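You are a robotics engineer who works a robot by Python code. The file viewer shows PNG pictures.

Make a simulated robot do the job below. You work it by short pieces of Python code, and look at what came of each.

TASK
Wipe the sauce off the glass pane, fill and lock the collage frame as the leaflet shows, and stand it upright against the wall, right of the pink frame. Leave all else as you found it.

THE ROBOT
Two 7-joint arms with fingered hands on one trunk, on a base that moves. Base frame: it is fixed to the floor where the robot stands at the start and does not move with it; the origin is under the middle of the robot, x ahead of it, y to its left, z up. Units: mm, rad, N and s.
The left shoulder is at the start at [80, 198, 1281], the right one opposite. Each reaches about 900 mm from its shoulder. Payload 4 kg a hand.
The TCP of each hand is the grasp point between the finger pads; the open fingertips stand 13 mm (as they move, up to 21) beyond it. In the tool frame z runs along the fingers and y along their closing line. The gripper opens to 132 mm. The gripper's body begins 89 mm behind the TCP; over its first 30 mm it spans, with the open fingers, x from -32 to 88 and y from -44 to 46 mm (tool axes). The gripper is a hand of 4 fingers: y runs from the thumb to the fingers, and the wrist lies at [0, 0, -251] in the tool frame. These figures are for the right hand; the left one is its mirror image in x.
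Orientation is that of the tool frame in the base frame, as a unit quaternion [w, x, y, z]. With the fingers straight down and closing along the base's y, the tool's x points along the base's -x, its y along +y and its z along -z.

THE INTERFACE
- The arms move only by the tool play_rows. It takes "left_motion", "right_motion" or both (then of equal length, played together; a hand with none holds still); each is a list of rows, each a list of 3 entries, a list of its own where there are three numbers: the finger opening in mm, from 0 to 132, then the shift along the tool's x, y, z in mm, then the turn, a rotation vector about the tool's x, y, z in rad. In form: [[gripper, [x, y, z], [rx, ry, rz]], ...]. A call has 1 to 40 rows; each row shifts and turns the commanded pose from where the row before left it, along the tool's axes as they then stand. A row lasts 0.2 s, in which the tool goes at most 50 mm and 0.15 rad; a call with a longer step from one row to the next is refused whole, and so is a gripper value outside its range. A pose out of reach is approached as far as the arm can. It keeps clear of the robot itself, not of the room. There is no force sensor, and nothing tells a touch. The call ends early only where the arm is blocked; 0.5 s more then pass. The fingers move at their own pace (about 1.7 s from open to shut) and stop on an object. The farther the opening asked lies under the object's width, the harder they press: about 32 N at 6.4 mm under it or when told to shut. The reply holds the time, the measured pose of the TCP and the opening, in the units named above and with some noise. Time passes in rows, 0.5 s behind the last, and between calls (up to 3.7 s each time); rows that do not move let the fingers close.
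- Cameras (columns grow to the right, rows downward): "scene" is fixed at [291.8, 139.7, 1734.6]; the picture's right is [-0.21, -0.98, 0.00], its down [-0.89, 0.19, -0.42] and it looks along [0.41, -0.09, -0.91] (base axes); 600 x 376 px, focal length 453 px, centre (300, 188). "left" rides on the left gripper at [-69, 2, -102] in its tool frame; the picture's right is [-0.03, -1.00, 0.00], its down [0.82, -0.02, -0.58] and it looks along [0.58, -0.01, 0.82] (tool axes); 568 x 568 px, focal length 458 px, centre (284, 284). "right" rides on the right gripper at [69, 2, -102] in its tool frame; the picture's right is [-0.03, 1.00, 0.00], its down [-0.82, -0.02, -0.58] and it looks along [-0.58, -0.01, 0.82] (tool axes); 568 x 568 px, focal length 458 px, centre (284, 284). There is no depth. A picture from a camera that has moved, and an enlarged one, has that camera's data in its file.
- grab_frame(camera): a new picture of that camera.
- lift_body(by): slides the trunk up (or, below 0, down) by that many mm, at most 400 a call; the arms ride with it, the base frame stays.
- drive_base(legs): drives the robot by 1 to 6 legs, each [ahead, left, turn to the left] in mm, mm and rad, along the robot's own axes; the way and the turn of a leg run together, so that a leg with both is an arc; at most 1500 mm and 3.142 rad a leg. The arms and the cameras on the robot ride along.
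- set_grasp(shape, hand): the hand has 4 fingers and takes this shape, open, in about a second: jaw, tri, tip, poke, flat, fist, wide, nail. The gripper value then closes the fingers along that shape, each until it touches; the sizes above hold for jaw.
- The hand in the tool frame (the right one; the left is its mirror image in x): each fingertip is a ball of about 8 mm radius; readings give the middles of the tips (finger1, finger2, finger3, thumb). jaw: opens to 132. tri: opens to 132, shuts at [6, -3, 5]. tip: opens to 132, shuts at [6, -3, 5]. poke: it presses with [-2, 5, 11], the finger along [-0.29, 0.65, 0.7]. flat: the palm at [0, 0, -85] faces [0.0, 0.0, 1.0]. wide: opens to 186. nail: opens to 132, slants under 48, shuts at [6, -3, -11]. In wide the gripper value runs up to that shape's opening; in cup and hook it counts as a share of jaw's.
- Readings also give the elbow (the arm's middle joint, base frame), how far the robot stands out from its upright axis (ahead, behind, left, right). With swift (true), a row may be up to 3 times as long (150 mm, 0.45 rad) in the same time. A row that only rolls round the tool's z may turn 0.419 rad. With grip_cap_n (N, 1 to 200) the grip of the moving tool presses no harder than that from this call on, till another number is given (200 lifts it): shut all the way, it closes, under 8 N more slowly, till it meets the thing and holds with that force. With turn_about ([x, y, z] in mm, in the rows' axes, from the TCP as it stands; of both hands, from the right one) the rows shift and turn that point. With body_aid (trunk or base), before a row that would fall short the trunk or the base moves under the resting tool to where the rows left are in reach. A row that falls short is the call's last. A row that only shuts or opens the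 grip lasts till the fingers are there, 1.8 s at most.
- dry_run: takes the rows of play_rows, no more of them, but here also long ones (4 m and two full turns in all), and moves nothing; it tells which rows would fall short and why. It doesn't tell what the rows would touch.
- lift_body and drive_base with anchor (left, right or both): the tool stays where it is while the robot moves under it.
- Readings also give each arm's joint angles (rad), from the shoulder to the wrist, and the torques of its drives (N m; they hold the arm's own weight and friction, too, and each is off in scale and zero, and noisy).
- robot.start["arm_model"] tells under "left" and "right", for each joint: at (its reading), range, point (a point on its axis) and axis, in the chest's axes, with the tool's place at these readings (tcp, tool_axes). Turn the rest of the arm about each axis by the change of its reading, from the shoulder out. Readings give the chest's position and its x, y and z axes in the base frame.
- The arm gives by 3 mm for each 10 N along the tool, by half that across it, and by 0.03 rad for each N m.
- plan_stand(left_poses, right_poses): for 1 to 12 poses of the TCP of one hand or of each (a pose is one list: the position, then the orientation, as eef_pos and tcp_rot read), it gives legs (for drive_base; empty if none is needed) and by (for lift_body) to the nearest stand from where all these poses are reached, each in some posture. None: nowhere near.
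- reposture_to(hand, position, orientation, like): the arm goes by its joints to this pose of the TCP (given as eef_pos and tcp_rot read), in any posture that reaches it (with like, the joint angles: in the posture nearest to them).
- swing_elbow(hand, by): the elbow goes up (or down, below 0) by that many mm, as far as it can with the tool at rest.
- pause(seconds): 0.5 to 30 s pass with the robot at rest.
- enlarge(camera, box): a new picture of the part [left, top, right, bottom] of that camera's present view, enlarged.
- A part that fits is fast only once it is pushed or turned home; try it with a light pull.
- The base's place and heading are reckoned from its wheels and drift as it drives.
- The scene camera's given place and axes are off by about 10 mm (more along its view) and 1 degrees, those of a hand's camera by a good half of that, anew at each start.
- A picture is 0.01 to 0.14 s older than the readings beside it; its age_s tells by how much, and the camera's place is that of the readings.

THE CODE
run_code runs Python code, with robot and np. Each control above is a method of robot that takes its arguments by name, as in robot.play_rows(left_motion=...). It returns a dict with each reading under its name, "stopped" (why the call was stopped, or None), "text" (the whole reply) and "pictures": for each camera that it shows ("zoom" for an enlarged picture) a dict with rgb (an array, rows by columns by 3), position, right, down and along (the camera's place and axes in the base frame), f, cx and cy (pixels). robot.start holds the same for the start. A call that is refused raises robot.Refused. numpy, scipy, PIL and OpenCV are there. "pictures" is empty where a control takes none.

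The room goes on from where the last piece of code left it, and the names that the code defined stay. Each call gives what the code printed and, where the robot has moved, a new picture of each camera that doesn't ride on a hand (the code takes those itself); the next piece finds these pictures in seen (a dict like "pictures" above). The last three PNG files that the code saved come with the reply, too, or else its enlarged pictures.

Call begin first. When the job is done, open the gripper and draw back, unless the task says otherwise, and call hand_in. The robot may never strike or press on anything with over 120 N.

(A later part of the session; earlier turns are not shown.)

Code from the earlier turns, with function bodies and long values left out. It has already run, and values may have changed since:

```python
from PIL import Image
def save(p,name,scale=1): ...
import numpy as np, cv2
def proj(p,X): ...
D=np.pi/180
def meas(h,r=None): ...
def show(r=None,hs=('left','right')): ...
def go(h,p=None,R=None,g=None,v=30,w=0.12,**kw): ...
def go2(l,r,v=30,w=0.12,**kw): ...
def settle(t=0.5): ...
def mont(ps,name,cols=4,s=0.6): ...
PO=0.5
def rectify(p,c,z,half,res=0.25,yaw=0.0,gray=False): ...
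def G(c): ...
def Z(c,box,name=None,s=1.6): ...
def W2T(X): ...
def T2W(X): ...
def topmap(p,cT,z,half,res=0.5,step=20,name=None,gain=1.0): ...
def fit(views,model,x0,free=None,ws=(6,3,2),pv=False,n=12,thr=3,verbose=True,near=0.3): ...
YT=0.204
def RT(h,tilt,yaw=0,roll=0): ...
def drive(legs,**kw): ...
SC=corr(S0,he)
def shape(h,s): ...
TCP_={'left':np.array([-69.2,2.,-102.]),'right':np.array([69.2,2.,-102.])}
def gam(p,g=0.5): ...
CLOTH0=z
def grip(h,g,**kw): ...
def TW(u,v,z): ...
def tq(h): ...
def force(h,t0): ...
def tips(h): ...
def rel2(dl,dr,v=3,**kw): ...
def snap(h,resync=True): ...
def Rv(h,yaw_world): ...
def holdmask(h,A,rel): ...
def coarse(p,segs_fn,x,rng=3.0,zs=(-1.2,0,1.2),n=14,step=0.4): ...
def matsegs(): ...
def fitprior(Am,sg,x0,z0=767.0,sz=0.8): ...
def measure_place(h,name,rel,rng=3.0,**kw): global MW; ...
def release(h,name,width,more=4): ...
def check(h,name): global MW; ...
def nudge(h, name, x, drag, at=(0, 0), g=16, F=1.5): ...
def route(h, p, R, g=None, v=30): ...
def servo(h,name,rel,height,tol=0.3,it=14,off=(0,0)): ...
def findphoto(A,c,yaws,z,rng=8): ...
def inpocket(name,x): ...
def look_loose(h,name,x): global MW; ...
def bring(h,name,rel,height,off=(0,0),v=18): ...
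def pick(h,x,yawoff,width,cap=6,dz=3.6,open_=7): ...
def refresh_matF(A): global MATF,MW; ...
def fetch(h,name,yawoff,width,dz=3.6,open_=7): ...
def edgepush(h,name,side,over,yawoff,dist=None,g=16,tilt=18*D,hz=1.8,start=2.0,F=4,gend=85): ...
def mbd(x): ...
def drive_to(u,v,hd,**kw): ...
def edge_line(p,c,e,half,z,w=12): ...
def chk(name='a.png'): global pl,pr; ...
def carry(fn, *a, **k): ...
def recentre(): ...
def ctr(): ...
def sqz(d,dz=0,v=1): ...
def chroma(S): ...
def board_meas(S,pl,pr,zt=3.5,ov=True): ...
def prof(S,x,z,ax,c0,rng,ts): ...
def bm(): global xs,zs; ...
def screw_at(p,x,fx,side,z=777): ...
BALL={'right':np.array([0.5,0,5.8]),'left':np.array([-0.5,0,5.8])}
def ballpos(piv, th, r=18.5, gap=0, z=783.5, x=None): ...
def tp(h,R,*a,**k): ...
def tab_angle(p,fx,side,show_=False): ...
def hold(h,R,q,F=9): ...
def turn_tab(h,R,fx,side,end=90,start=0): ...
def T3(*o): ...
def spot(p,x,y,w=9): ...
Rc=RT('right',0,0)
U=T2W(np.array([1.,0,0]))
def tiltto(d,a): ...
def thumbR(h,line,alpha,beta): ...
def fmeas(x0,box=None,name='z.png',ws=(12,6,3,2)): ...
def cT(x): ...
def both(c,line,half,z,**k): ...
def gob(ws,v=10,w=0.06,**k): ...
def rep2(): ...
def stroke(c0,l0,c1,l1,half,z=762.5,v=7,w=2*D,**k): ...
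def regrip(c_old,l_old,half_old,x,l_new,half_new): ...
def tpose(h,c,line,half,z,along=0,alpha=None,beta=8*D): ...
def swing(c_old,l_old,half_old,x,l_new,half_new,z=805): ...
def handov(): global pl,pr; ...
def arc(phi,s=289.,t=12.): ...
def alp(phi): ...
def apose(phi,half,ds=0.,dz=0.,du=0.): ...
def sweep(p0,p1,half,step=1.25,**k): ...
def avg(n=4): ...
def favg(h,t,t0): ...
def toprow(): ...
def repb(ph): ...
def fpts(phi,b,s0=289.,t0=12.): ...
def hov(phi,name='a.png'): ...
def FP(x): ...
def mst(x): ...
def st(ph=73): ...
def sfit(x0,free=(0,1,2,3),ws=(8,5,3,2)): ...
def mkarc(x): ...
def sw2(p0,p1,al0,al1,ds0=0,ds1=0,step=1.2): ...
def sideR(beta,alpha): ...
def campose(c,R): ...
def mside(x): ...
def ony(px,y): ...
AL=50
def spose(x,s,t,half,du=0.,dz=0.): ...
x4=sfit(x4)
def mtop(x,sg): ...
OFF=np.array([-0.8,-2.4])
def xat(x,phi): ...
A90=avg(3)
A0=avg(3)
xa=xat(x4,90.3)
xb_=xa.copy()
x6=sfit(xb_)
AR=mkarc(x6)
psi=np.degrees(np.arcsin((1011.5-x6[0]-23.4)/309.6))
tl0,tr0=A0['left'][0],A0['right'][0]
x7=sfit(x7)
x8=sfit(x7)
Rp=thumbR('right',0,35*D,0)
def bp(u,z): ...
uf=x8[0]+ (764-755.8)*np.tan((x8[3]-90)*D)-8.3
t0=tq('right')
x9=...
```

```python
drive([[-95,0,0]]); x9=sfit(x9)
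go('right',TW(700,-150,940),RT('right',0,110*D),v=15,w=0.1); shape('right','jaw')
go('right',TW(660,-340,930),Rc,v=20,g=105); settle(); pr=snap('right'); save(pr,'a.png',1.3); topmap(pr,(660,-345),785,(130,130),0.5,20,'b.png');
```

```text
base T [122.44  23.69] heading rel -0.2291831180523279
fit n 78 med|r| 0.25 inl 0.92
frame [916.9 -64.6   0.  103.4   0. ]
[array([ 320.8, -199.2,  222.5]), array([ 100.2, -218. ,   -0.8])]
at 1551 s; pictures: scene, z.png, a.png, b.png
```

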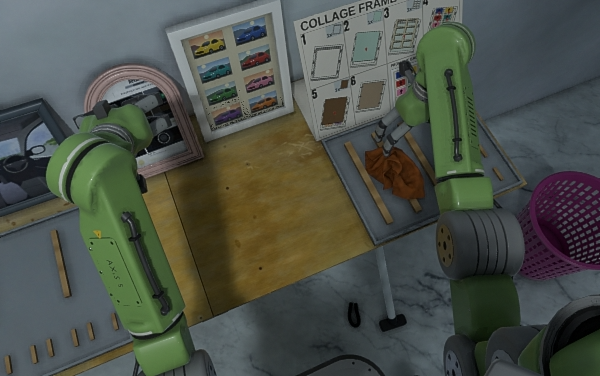

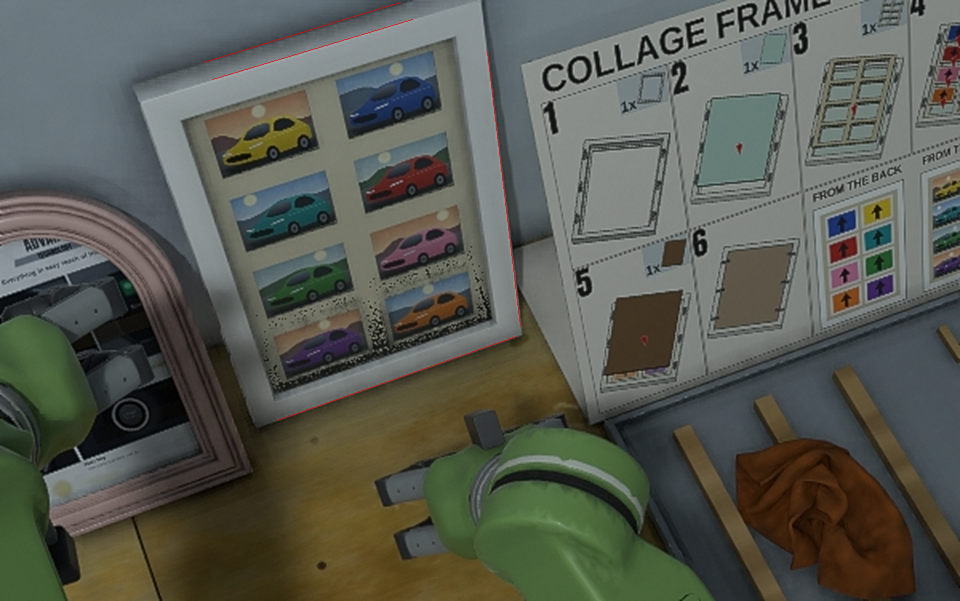

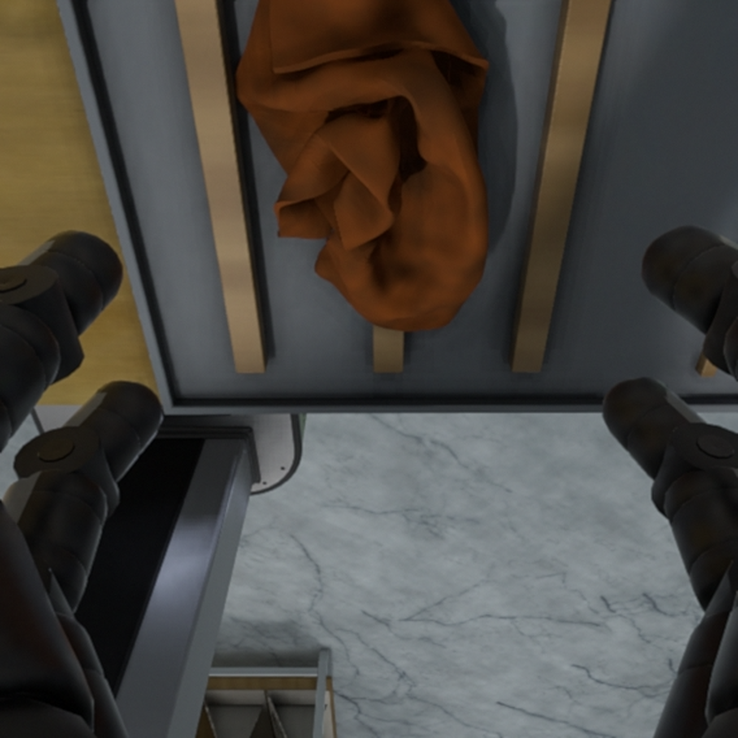

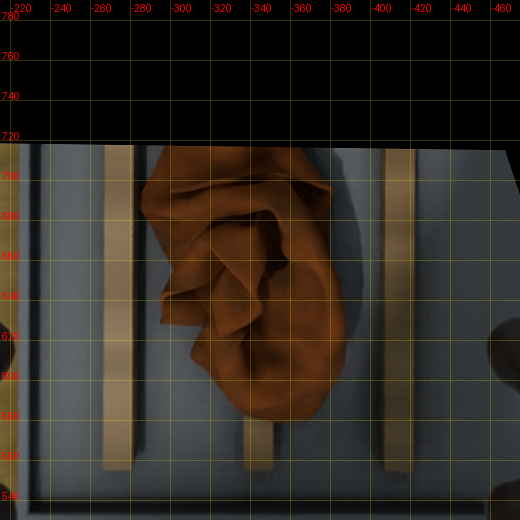

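```python
go('right',TW(655,-341,830),Rc,g=100,v=15); go('right',TW(655,-341,785),Rc,v=8); settle(0.5); a=G('right')
r=grip('right',0,grip_cap_n=20); print(r['right_opening'])
go('right',TW(655,-341,910),Rc,v=10); settle(0.5); mont([a,G('right')],'a.png',2,1.0)
def clothc(p,z=765):
    im=rectify(p,TW(640,-60,z),z,(150,150),1.0,YT).astype(float); m=(im[...,0]>1.9*im[...,1])&(im[...,0]>25); m=cv2.morphologyEx(m.astype(np.uint8),cv2.MORPH_CLOSE,np.ones((9,9),np.uint8))>0
    i,j=np.nonzero(m); return np.round([790-i.mean(),90-j.mean(),m.sum()]),im
c,im0=clothc(SC); print('original cloth',c)
```

```text
0.1
code207:6: RuntimeWarning: Mean of empty slice.
  i,j=np.nonzero(m); return np.round([790-i.mean(),90-j.mean(),m.sum()]),im
numpy/_core/_methods.py:144: RuntimeWarning: invalid value encountered in scalar divide
  ret = ret.dtype.type(ret / rcount)
original cloth [nan nan  0.]
at 1563 s; pictures: scene, a.png
```

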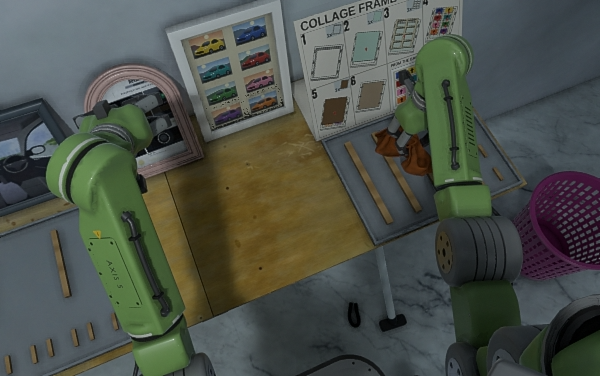

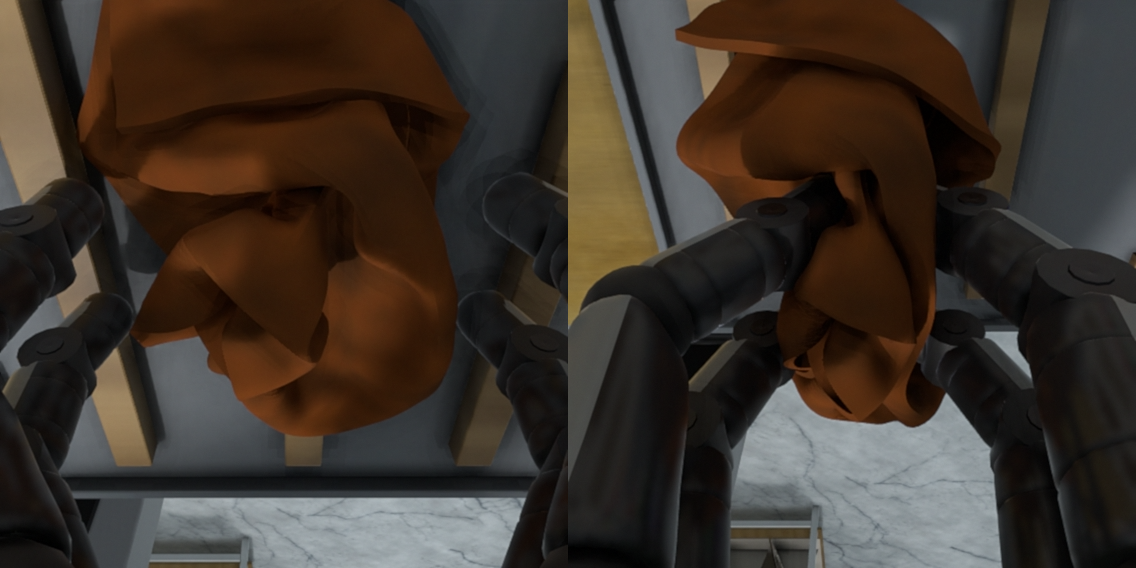

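```python
go('right',TW(632,-54,910),Rc,v=18); go('right',TW(632,-54,775),Rc,v=9); settle(0.5)
grip('right',110); settle(0.5); go('right',TW(632,-54,900),Rc,v=10); settle(0.5); pr=snap('right')
go('right',TW(640,-330,1000),Rc,v=20); settle(0.5)
S=G('scene'); s0=robot.start['pictures']['scene']['rgb']
Image.fromarray(np.vstack([np.asarray(s0),np.asarray(S['rgb'])]).astype(np.uint8)).resize((1080,1354),Image.LANCZOS).save('a.png')
c,im0=clothc(CLOTH0); print('orig',c); c1,im1=clothc(S); print('now',c1)
Image.fromarray(np.hstack([im0,im1]).astype(np.uint8)).resize((1200,600),Image.LANCZOS).save('b.png')
```

```text
orig [nan nan  0.]
now [ 637.  -60. 9641.]
at 1581 s; pictures: scene, a.png, b.png
```

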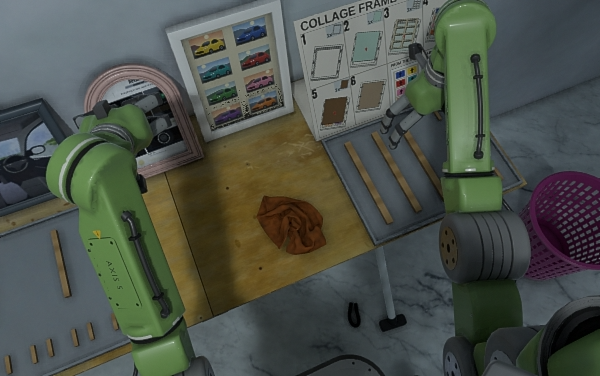

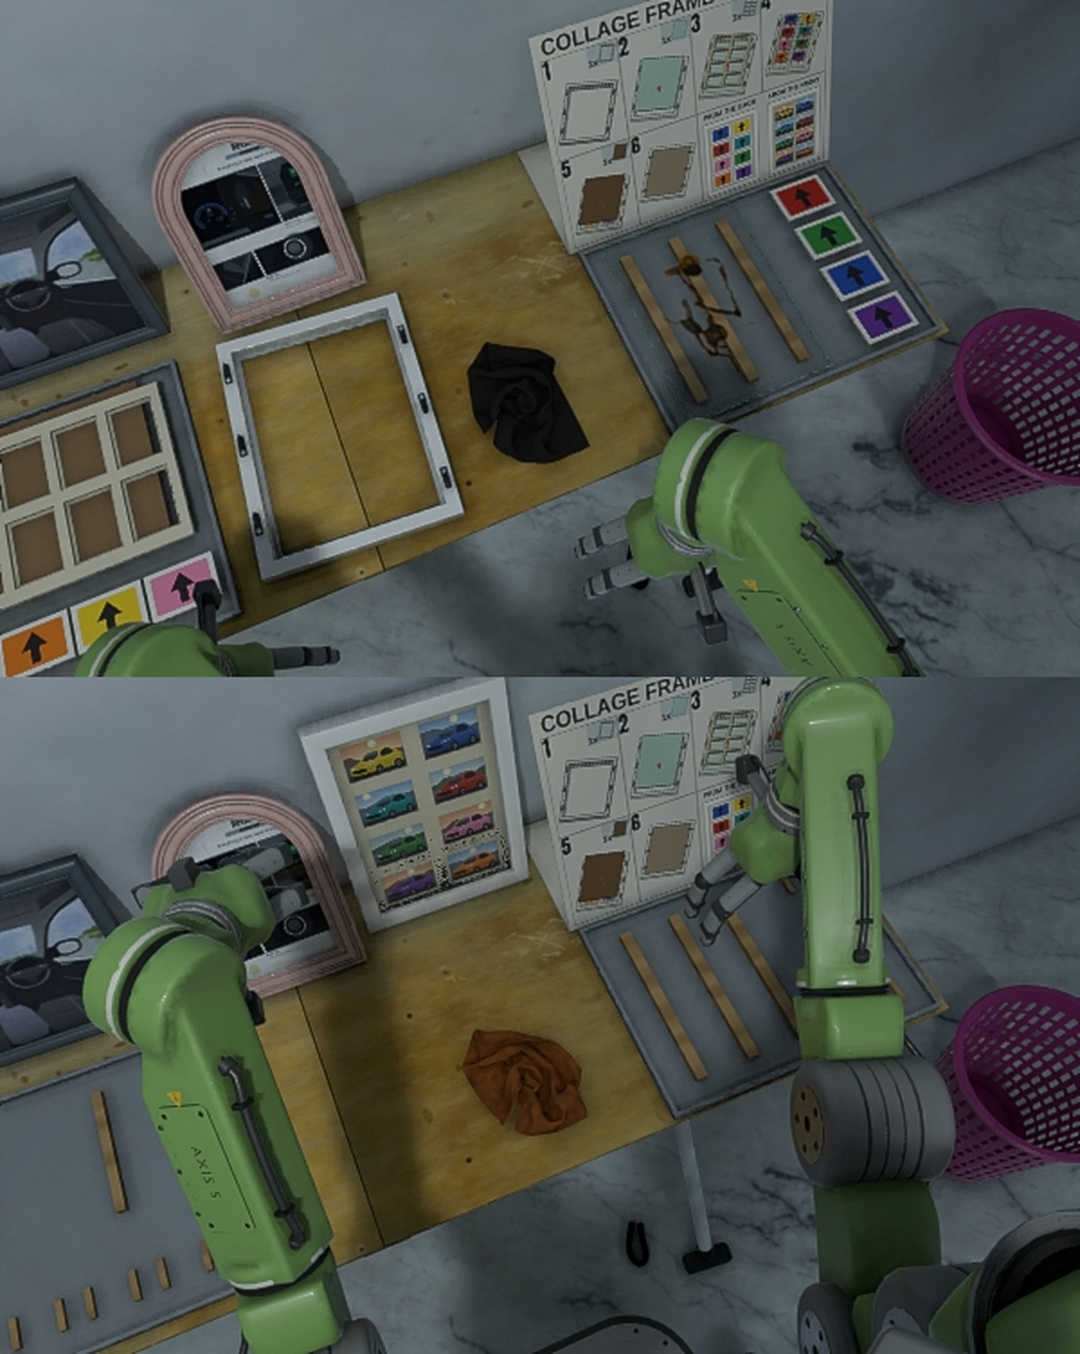

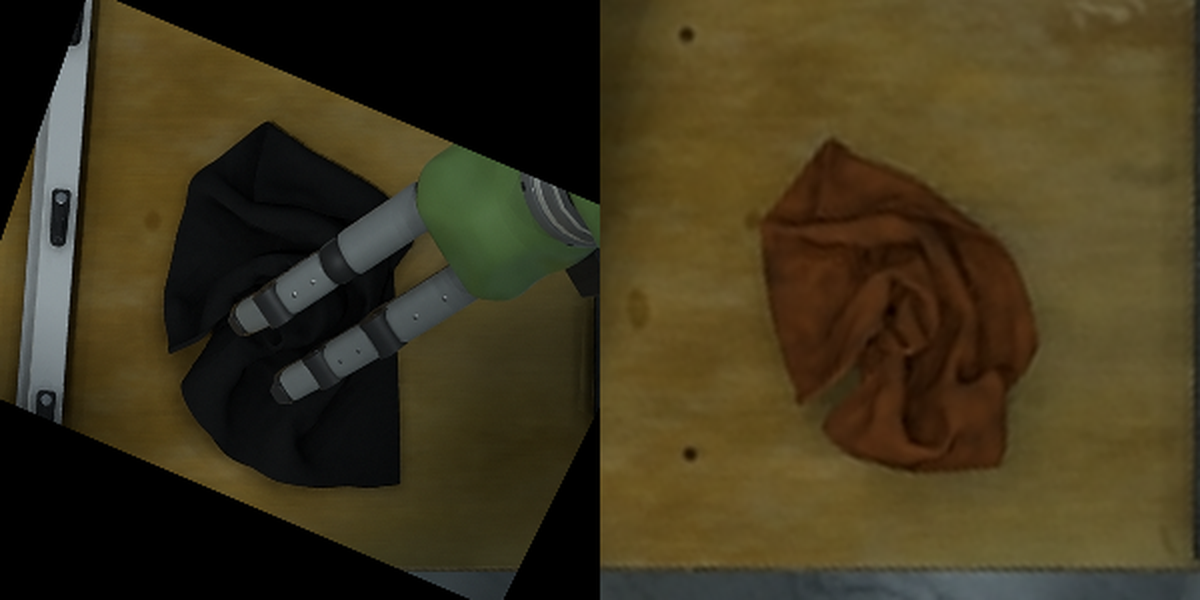

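```python
go('right',TW(700,-200,1020),RT('right',0,90*D),v=20,w=0.1)
R=thumbR('right',0,38*D,0); go('right',TW(780,-65,1060),R,v=15,w=0.1); settle()
p=snap('right'); Q=FP(x9); 
def frontview(p,x,res=0.35):
    Q=FP(np.r_[x[:2]+OFF,x[2:]]); s=np.arange(315,-5,-res); y=np.arange(125,-125,-res); Sg,Y=np.meshgrid(s,y,indexing='ij')
    o=Q(0,9,0); X=o+Sg[...,None]*(Q(1,9,0)-o)+Y[...,None]*(Q(0,9,1)-o); uv=proj(p,X)-PO
    return cv2.remap(np.asarray(p['rgb']),uv[...,0].astype(np.float32),uv[...,1].astype(np.float32),cv2.INTER_CUBIC)
Image.fromarray(np.asarray(p['rgb'])[::-1,::-1]).resize((900,900),Image.LANCZOS).save('a.png')
S=Z('scene',[160,0,310,150]); Image.fromarray(np.clip(frontview(S,np.r_[x9[:2]-OFF,x9[2:]]).astype(float)*1.5,0,255).astype(np.uint8)).save('b.png')
Z('scene',[385,40,475,110],'z.png',1.5);
```

```text
at 1589 s; pictures: scene, a.png, b.png, z.png
```

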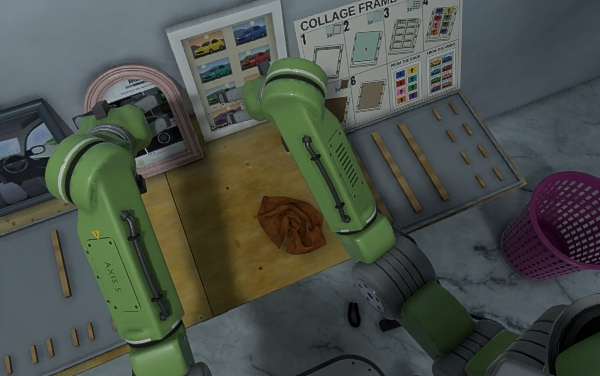

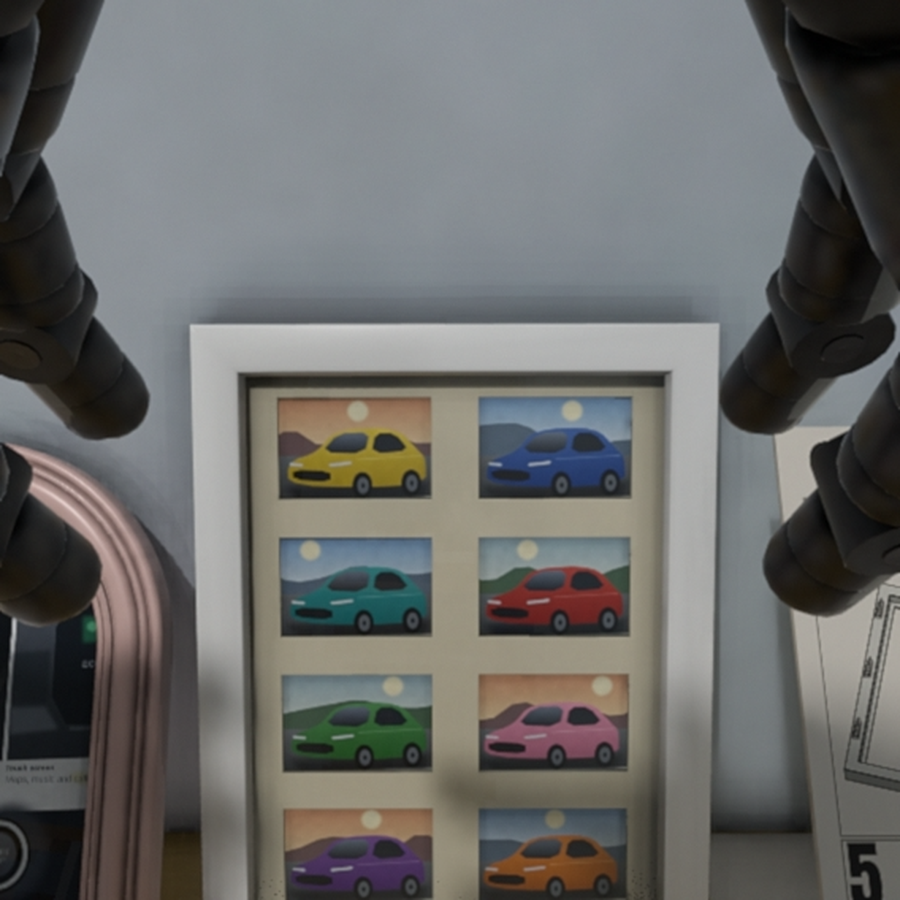

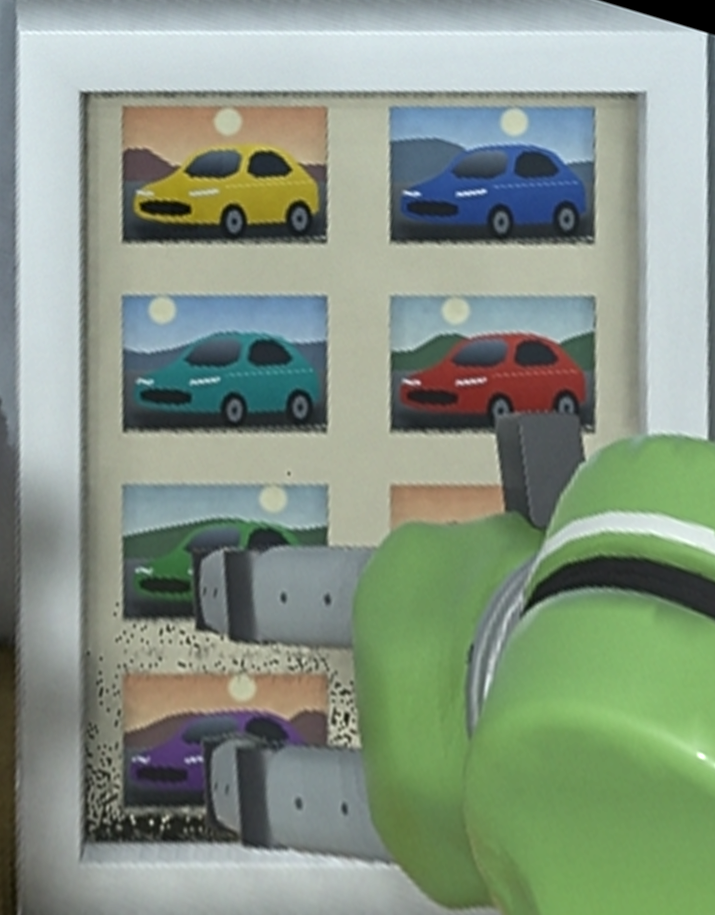

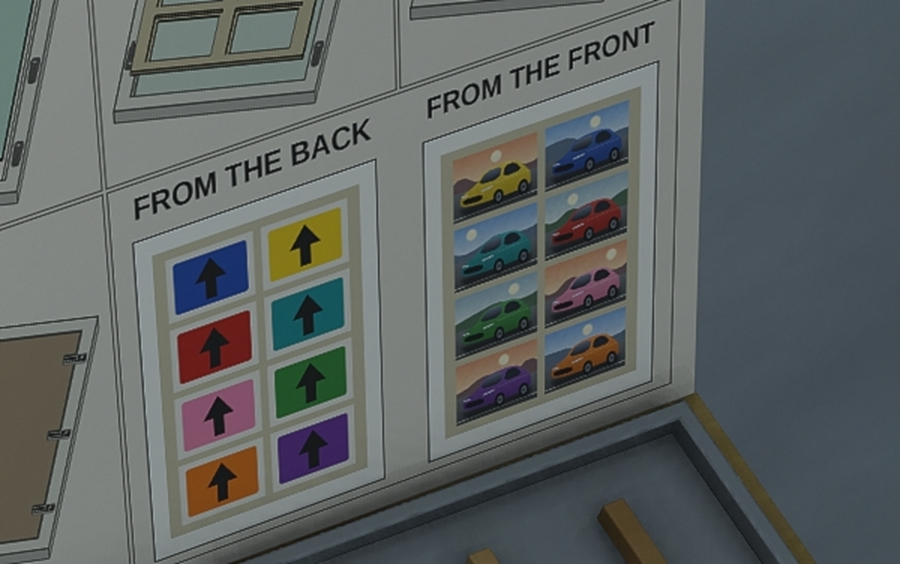

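```python
go2((TW(810,200,1150),None,None),(TW(810,-300,1150),thumbR('right',0,35*D,8*D),None),v=20); shape('left','fist'); shape('right','fist')
drive([[92,0,0]])
R=sideR(35,18); go('left',TW(900,200,1170),R,v=15,w=0.1); go('left',campose((940,280,1190),R),R,v=12)
R2=tiltto(U,18*D)@tiltto(T2W(np.array([0,1.,0])),35*D)@Rv('right',YT+270*D)
go('right',TW(900,-330,1170),R2,v=15,w=0.1); go('right',TW(935,-400,1190)-R2@TCP_['right'],R2,v=12); settle()
ims=[]
for h,v in(('left',50),('right',-180)):
    p=snap(h); q=proj(p,TW(1000,v,1000)); ims.append(gam(Z(h,[max(0,q[0]-110),max(0,q[1]-110),max(0,q[0]-110)+220,max(0,q[1]-110)+220]),0.7))
mont(ims,'a.png',2,1.3)
```

```text
base T [215.99  24.25] heading rel -0.2864788975654103
at 1610 s; pictures: scene, a.png
```

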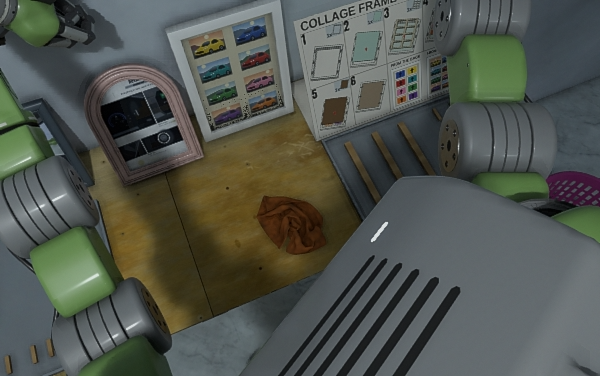

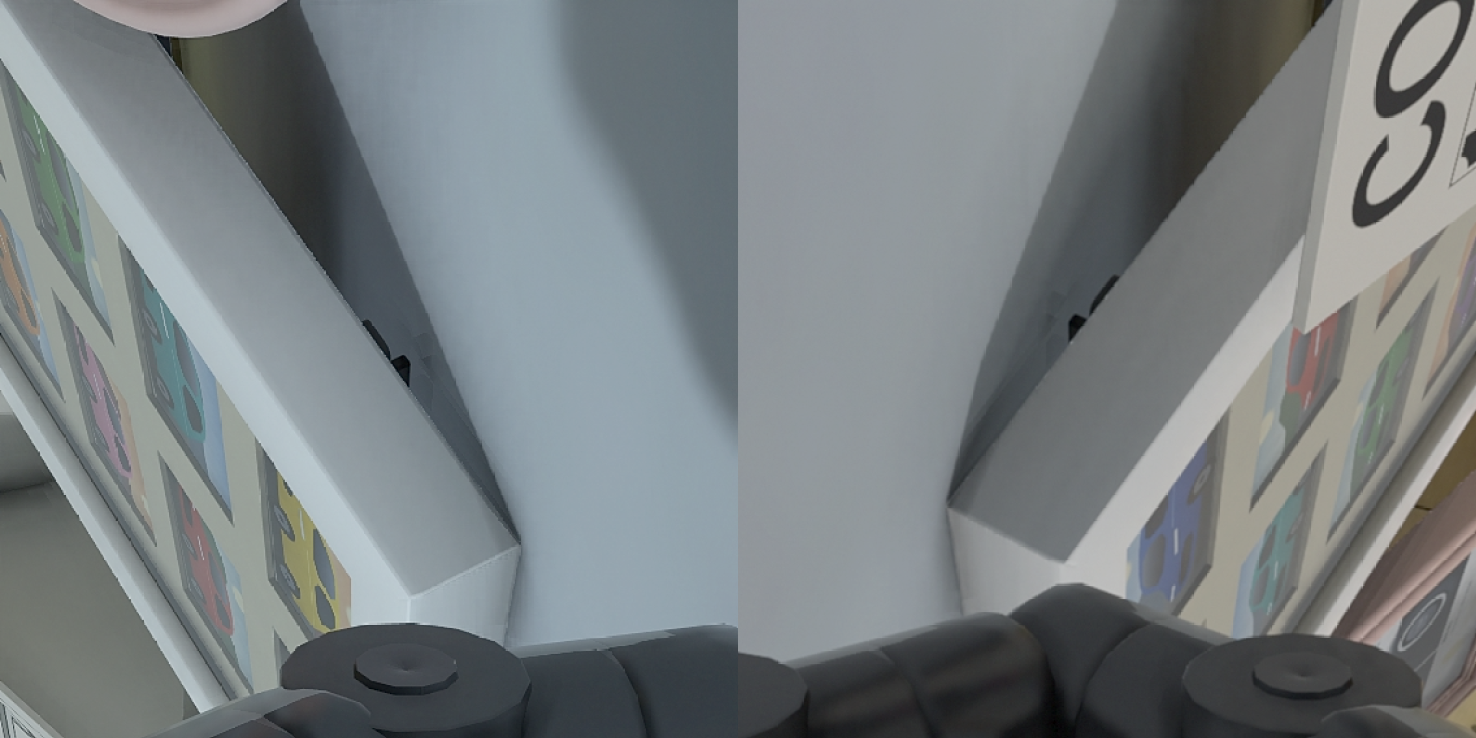

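```python
rel2((-60,20,20),(-60,-20,20),v=12); drive([[-200,0,0]])
shape('left','jaw'); shape('right','jaw'); settle(2); xa=sfit(x9); settle(20); xb2=sfit(xa); print((xb2-xa).round(2)); show()
print(W2T(meas('left')[0]),W2T(meas('right')[0]))
S=G('scene'); d=np.abs(np.asarray(S['rgb']).astype(float)-np.asarray(robot.start['pictures']['scene']['rgb']).astype(float)).mean(-1)
Image.fromarray(np.clip(d*5,0,255).astype(np.uint8)).resize((1200,752)).save('b.png')
```

```text
base T [18.84 25.41] heading rel -0.2291831180523279
fit n 78 med|r| 0.25 inl 0.94
frame [916.9 -64.6   0.  103.4   0. ]
[array([ 377.4, -240.3,  263.9]), array([ 375.4, -244.6, -249. ])]
fit n 78 med|r| 0.26 inl 0.94
frame [916.9 -64.6   0.  103.4   0. ]
[array([ 377.4, -240.3,  263.9]), array([ 375.4, -244.6, -249. ])]
[-0. -0.  0.  0.  0.]
left pos [ 642.2  320.5 1169.1] err [ 1.  -1.1 -1. ] rot err [0. 0. 0.] open 131.7 q [0.204, 0.862, 1.08, 0.246, 1.672, -2.473, -2.138] elb [298.5, 343.9, 1217.8]
right pos [ 737.1 -158.1 1169.1] err [ 1.2 -0.3 -0.4] rot err [0. 0. 0.] open 131.7 q [0.476, 1.185, 0.564, 0.377, 1.962, -2.744, -2.142] elb [432.2, -236.7, 1235.7]
stopped None t 1639.3 base [13.3, 28.7, 0.2] chest [14.5, 27.6, 1234.9]
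[ 693.81  183.75 1169.1 ] [ 689.79 -304.15 1169.1 ]
at 1639 s; pictures: scene, z.png, b.png
```

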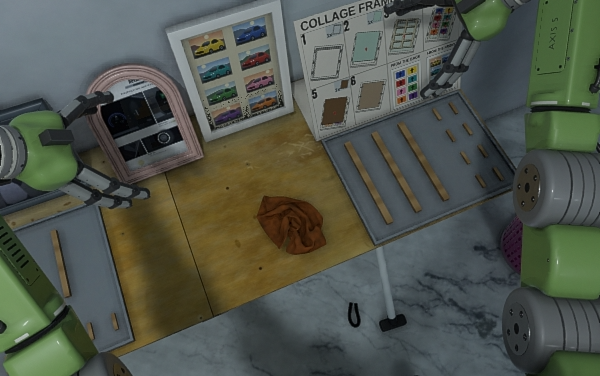

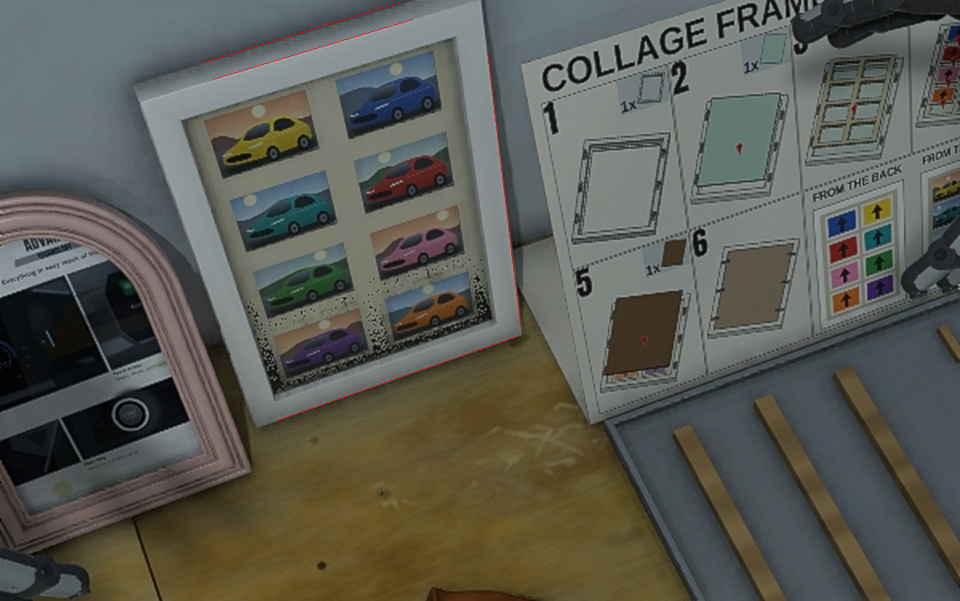

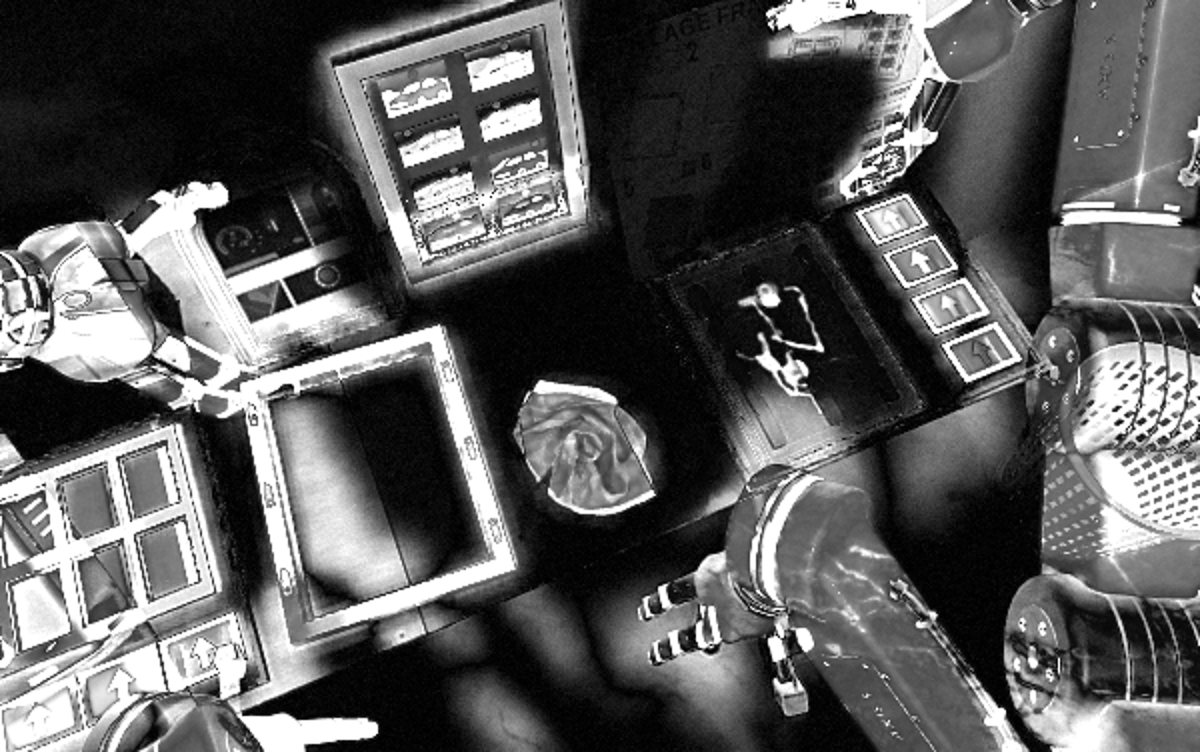

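Request:
hand_in()

```text
Handed in.
```

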